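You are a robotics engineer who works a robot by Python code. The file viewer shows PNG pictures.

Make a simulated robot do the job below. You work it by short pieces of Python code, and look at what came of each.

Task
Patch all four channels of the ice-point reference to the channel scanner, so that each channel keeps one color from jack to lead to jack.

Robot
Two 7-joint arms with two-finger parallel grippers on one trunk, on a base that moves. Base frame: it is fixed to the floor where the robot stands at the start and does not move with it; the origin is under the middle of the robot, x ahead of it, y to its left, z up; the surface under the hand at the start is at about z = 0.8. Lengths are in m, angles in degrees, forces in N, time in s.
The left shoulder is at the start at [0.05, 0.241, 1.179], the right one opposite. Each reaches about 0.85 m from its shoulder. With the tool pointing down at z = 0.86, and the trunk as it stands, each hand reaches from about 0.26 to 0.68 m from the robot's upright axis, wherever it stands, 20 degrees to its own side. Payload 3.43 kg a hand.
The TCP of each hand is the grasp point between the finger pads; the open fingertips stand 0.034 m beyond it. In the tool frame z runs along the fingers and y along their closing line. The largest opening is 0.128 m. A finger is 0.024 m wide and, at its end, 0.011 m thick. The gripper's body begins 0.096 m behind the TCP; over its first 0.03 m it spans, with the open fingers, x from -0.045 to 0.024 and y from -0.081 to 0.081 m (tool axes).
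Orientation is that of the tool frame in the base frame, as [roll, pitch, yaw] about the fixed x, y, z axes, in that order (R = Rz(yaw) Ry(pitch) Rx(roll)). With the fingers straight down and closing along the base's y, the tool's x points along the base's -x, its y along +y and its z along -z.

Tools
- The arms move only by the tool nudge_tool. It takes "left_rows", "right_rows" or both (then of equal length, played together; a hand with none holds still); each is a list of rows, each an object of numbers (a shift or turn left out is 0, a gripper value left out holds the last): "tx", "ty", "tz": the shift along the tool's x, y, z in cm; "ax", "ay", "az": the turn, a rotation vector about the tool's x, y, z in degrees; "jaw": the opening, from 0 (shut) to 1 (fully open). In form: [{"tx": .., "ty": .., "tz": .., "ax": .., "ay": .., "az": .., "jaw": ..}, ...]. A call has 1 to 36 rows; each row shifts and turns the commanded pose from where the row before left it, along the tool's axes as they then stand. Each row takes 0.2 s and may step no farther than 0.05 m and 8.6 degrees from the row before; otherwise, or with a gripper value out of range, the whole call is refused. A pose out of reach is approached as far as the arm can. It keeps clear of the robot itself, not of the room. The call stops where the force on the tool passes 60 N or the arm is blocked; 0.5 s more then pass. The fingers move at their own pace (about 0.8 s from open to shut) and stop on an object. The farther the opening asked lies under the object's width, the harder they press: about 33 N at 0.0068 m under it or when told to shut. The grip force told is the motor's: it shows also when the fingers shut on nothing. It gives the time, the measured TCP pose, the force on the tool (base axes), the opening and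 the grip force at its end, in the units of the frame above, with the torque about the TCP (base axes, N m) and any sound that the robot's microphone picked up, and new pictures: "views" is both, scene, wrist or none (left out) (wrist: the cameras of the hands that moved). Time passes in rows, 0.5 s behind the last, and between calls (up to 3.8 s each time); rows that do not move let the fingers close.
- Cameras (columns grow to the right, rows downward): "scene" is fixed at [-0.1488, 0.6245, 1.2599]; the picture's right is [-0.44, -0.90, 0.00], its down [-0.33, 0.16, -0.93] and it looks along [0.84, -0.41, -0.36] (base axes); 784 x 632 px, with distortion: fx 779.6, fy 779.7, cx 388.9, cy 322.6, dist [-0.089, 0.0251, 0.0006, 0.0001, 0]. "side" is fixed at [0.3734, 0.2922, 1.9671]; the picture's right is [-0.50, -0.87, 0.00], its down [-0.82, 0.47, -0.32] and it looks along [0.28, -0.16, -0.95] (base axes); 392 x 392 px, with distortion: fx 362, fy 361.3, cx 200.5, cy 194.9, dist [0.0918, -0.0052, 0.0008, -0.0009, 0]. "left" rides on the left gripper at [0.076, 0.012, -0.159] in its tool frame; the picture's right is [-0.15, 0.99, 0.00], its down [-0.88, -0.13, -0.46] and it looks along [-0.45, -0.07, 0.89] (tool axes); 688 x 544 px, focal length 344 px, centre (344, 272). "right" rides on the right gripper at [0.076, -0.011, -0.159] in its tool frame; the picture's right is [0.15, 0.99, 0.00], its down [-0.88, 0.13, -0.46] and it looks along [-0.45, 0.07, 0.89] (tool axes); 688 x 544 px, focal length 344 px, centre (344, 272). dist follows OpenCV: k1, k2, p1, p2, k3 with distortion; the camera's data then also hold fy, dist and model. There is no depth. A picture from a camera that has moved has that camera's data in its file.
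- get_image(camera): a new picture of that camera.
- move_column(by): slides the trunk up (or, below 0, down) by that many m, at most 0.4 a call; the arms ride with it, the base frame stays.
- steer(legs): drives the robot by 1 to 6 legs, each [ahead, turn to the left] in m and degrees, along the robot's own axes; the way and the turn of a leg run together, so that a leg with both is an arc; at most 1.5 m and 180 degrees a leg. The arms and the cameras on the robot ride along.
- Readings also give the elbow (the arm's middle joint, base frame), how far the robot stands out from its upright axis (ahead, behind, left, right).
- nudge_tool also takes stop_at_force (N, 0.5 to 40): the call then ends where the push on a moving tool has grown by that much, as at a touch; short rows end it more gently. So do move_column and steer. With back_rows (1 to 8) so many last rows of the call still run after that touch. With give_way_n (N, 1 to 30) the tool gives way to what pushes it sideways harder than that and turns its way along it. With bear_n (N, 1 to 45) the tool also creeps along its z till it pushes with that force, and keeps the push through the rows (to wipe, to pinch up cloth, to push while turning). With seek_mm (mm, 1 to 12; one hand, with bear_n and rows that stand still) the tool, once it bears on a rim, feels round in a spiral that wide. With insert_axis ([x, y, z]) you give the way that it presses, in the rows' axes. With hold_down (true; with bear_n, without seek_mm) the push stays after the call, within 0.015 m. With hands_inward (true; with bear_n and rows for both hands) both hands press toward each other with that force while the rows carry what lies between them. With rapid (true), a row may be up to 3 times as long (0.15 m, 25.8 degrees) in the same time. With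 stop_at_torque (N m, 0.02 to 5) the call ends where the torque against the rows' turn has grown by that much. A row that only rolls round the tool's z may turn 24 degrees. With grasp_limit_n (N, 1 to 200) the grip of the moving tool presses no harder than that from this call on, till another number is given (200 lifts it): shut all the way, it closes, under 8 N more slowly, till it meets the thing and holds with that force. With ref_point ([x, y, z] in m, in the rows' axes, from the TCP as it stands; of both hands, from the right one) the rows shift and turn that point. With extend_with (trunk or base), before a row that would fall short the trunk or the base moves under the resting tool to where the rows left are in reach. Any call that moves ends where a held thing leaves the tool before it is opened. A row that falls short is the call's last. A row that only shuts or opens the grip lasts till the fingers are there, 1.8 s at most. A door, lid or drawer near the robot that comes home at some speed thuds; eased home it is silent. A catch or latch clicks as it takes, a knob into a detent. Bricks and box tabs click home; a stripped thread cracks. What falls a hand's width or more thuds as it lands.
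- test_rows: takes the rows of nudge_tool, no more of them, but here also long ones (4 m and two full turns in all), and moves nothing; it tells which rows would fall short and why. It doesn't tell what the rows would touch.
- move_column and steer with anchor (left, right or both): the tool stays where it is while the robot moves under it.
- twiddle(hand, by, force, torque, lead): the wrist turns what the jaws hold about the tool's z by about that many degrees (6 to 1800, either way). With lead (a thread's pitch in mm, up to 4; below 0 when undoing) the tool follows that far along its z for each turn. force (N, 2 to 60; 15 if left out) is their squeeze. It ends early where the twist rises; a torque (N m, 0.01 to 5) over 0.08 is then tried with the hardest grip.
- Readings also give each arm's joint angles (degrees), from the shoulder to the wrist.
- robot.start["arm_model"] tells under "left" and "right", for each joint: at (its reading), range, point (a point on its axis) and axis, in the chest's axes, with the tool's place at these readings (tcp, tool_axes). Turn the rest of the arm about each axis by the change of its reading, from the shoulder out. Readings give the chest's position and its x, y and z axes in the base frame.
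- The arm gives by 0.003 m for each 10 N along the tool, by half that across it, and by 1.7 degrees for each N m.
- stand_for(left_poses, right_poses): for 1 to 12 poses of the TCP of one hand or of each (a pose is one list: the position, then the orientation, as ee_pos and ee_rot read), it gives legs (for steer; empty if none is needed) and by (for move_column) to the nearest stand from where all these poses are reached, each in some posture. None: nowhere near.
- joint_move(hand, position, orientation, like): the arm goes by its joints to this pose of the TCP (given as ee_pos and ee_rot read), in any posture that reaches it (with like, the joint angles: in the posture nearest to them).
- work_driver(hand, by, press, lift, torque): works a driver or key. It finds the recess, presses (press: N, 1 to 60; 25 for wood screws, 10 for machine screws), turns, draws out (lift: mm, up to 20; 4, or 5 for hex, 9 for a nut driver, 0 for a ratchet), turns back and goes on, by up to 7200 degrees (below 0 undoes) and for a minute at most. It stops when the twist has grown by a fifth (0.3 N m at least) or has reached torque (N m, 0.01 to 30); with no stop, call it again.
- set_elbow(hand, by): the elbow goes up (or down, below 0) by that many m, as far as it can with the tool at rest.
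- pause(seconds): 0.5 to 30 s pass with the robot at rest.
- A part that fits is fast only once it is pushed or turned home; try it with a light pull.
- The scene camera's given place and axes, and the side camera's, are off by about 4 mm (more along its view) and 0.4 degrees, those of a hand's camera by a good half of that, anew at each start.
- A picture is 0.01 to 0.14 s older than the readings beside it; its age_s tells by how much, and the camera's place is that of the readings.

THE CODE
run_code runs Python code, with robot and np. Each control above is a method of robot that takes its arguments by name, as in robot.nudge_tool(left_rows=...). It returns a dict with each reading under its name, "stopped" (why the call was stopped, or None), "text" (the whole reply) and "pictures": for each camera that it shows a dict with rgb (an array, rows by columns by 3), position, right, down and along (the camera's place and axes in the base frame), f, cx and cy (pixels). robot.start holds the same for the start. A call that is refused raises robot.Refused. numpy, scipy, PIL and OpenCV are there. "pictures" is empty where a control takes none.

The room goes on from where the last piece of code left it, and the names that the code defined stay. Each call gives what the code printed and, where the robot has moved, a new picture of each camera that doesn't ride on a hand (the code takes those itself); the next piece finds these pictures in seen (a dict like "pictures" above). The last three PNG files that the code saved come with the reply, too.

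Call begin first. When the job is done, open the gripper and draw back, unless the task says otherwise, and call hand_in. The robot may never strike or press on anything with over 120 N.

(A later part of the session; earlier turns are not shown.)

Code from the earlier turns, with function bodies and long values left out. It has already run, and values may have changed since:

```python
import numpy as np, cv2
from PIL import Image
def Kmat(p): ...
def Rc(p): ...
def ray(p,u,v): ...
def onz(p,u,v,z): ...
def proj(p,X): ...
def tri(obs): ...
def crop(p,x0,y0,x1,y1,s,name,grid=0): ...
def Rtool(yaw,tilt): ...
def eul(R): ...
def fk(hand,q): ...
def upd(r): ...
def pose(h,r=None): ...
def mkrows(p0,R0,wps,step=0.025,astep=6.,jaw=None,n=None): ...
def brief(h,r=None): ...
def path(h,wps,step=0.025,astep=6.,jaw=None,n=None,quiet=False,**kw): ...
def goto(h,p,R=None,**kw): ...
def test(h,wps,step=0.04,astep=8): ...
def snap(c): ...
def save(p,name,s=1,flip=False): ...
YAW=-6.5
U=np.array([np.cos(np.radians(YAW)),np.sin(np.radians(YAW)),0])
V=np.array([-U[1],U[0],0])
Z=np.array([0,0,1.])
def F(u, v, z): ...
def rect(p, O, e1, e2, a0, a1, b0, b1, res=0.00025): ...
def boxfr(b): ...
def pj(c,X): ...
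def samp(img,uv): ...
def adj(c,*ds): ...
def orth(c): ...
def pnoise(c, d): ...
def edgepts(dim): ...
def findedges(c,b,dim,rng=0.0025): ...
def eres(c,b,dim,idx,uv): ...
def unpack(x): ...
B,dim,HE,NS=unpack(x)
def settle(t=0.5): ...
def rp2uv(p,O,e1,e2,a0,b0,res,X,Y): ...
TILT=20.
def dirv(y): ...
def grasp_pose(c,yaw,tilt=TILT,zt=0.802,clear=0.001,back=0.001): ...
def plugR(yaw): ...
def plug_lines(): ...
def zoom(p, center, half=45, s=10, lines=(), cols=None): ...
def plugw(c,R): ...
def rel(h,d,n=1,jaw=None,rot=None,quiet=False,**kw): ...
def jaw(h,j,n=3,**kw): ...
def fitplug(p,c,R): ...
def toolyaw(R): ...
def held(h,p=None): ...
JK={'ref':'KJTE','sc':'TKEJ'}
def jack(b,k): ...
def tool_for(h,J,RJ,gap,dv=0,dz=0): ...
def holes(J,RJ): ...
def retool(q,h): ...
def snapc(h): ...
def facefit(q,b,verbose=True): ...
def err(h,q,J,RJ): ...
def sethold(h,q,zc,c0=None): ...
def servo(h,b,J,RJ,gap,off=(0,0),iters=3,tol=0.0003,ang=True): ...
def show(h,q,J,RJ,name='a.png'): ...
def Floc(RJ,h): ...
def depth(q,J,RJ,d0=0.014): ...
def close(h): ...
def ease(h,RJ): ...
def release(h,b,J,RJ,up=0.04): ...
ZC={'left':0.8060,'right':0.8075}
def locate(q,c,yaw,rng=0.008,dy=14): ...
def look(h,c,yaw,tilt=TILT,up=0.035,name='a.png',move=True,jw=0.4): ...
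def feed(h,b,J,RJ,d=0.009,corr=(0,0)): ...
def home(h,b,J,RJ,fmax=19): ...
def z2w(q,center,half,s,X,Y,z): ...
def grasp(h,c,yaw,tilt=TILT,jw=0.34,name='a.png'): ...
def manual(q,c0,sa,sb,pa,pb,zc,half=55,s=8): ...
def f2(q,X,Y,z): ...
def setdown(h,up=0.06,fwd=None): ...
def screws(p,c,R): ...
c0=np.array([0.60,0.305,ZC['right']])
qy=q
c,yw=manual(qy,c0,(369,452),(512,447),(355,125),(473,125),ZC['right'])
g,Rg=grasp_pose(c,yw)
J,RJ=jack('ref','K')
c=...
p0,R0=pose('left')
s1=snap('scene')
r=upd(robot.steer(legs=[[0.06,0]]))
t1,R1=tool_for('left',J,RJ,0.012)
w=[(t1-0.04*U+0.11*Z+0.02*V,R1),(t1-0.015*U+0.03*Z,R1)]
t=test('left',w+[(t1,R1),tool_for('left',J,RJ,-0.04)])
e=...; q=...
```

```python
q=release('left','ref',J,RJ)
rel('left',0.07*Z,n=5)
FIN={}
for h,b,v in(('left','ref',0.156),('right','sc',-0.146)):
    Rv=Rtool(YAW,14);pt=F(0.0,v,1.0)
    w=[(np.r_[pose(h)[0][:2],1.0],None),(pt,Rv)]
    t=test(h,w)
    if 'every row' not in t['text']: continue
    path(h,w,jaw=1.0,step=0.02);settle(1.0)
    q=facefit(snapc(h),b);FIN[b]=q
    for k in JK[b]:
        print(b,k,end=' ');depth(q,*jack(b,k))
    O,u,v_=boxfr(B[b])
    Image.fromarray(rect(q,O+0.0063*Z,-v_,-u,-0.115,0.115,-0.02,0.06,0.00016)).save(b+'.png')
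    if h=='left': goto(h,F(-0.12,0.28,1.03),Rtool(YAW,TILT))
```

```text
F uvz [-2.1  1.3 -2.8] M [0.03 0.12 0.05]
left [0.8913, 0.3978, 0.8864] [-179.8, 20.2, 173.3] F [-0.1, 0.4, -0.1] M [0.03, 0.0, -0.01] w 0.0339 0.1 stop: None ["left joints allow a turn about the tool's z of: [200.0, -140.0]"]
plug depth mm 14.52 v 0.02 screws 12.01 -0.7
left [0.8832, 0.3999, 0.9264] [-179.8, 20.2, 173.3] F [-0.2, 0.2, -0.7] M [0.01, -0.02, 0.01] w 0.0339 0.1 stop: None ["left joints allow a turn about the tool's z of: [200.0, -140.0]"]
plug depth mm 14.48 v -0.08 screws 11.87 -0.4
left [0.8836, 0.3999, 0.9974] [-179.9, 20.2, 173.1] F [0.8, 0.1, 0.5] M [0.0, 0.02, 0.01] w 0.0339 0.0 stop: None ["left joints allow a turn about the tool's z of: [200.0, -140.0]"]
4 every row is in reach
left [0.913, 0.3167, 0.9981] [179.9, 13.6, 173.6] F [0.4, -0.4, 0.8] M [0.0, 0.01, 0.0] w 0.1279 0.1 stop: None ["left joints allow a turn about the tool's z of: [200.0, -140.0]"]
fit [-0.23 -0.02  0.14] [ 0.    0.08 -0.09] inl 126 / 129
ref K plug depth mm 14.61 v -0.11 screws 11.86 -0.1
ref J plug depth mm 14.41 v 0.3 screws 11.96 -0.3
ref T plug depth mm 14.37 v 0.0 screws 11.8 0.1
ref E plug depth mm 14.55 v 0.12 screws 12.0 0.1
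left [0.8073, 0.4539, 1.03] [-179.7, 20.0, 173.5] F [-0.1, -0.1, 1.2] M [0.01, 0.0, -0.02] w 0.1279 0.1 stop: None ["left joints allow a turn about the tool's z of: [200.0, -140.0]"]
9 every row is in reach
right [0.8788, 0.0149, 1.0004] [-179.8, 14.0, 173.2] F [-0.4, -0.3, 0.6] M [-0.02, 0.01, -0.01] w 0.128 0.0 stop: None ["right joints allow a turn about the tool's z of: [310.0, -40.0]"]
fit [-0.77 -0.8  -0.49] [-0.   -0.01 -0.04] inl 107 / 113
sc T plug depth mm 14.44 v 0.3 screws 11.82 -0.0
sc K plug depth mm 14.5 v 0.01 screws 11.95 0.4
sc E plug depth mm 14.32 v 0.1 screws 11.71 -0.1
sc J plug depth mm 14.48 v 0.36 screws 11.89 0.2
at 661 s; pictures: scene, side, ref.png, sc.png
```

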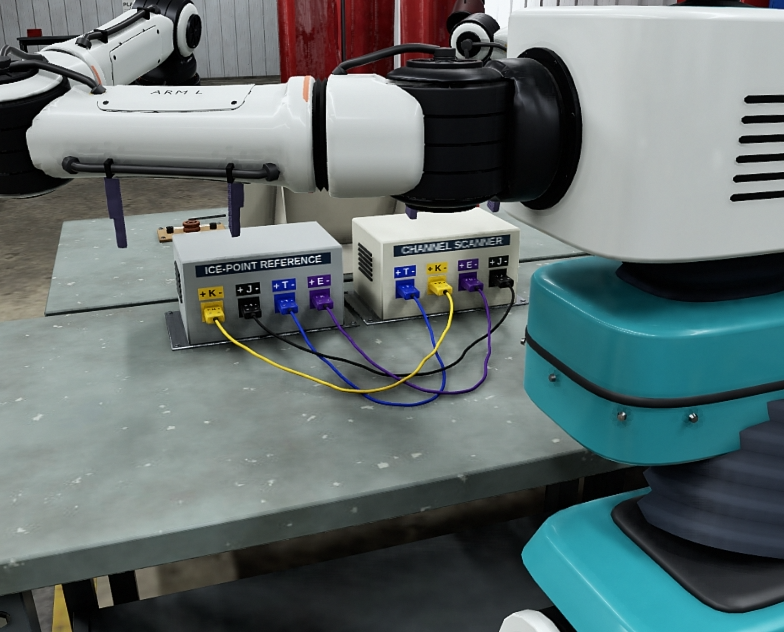

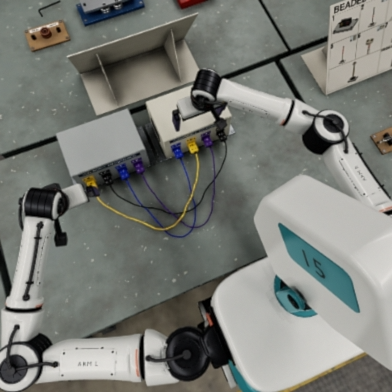

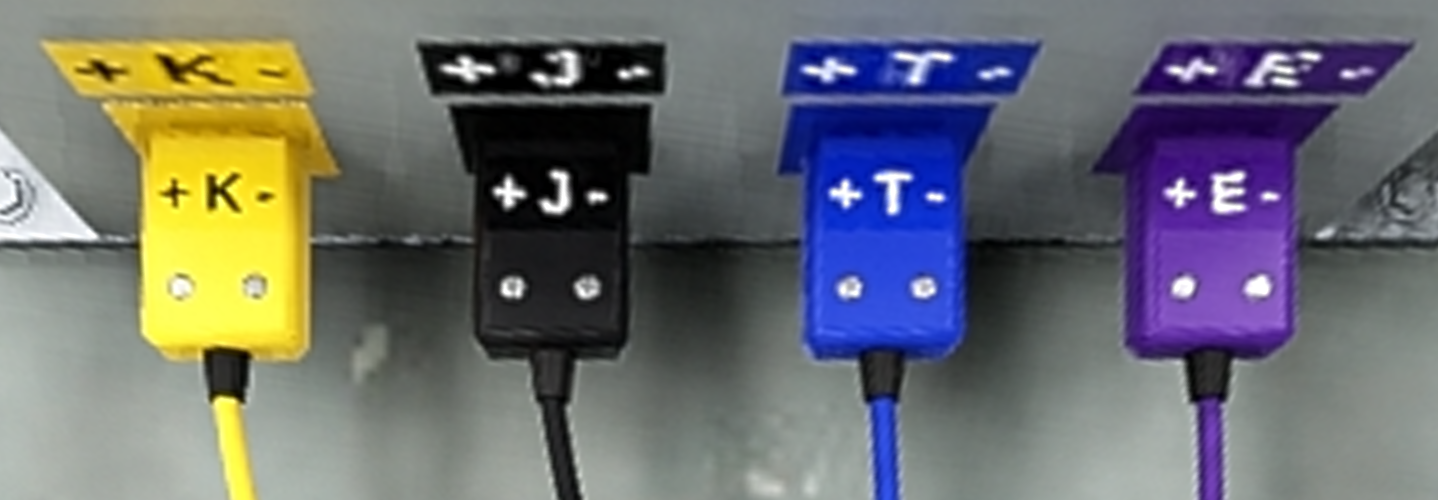

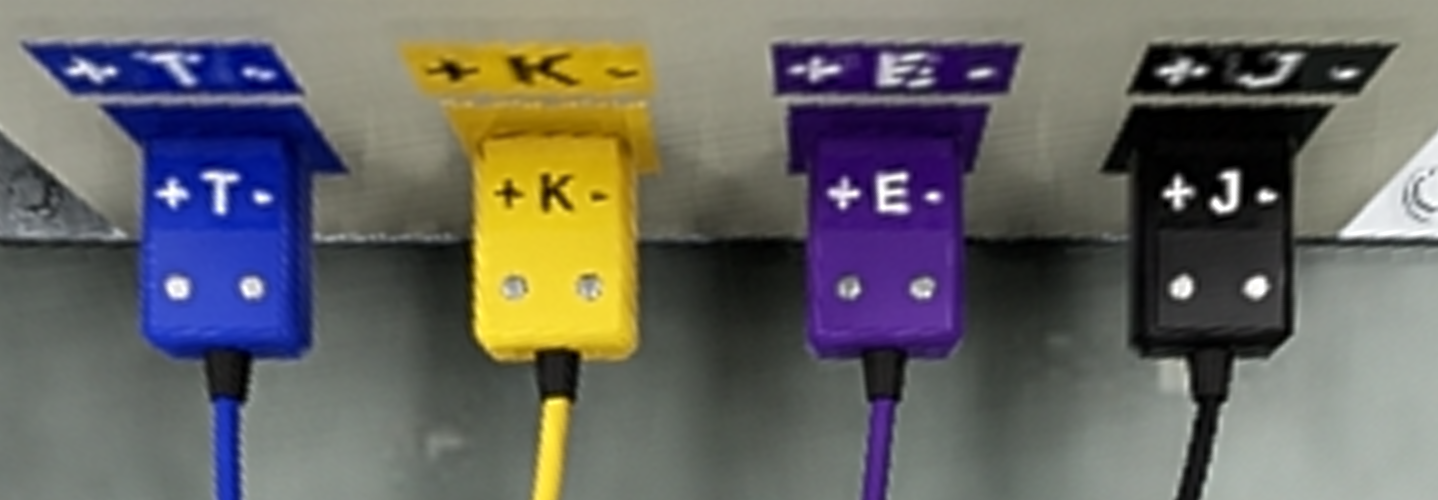

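```python
goto('right',F(-0.14,-0.28,1.06),Rtool(YAW,TILT))
goto('left',F(-0.14,0.30,1.08),Rtool(YAW,TILT))
r=upd(robot.steer(legs=[[-0.2,0]]));print(r['robot x, y, heading'],r['stopped'])
settle(3.0);brief('left');brief('right')
s=snap('scene');crop(s,150,195,560,430,3,'a.png')
```

```text
right [0.726, -0.1015, 1.0602] [179.8, 20.0, 173.6] F [-0.3, 1.0, -0.7] M [0.01, 0.03, 0.0] w 0.128 0.0 stop: None ["right joints allow a turn about the tool's z of: [290.0, -60.0]"]
left [0.7899, 0.4757, 1.0807] [-179.7, 20.0, 173.5] F [0.5, -0.7, -0.5] M [0.02, 0.03, 0.01] w 0.1279 0.0 stop: None ["left joints allow a turn about the tool's z of: [190.0, -140.0]"]
[0.0645, 0.1326, -6.1] None
left [0.5893, 0.4978, 1.0807] [-179.7, 19.9, 173.6] F [0.5, 0.9, -0.9] M [0.03, 0.02, 0.01] w 0.1279 0.1 stop: None []
right [0.5251, -0.0792, 1.0608] [179.9, 20.0, 173.7] F [0.0, 0.3, 0.2] M [0.02, 0.02, 0.01] w 0.128 0.1 stop: None []
at 669 s; pictures: scene, side, a.png
```

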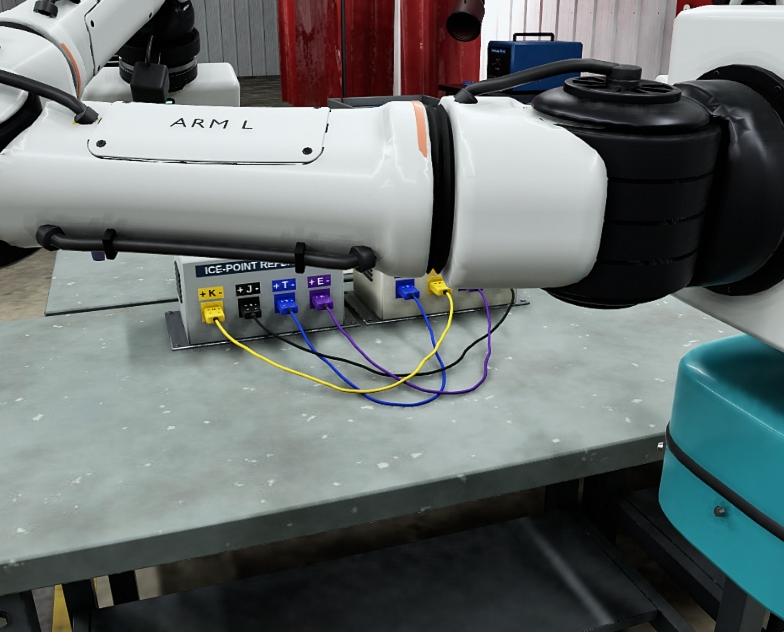

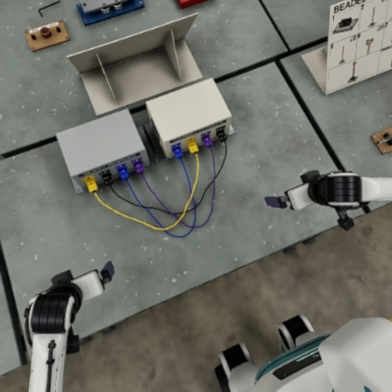

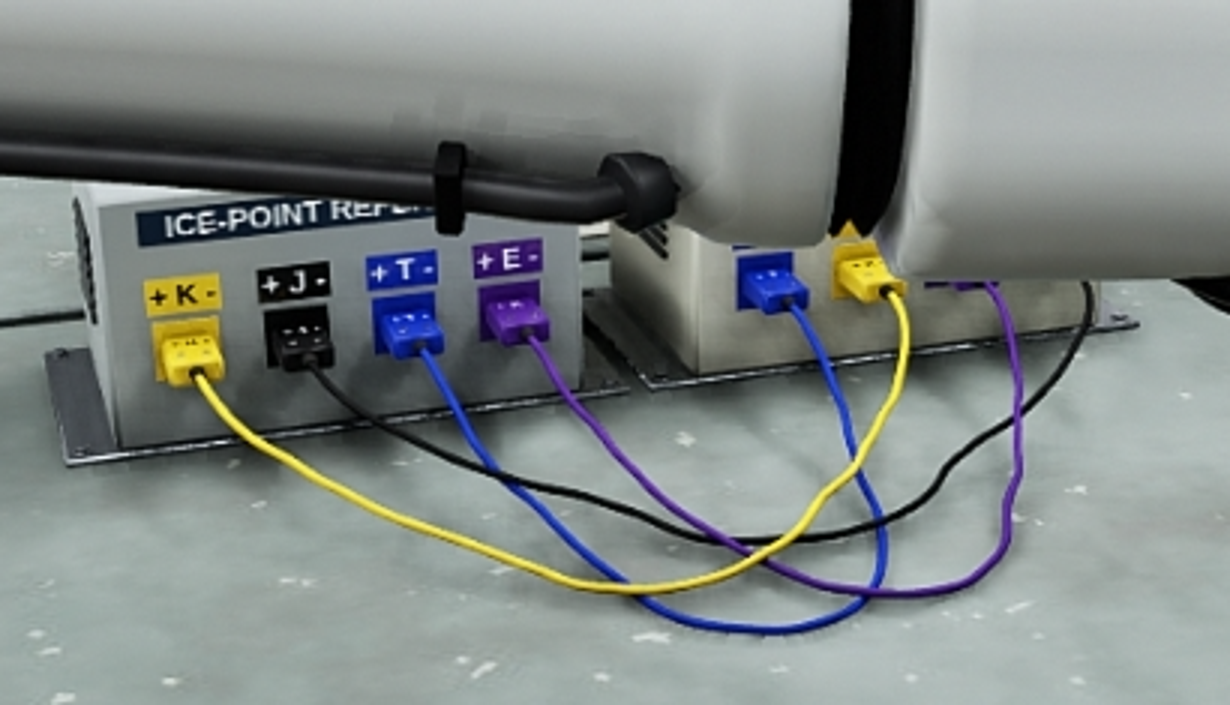

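Request:
hand_in()

```text
Handed in.
```

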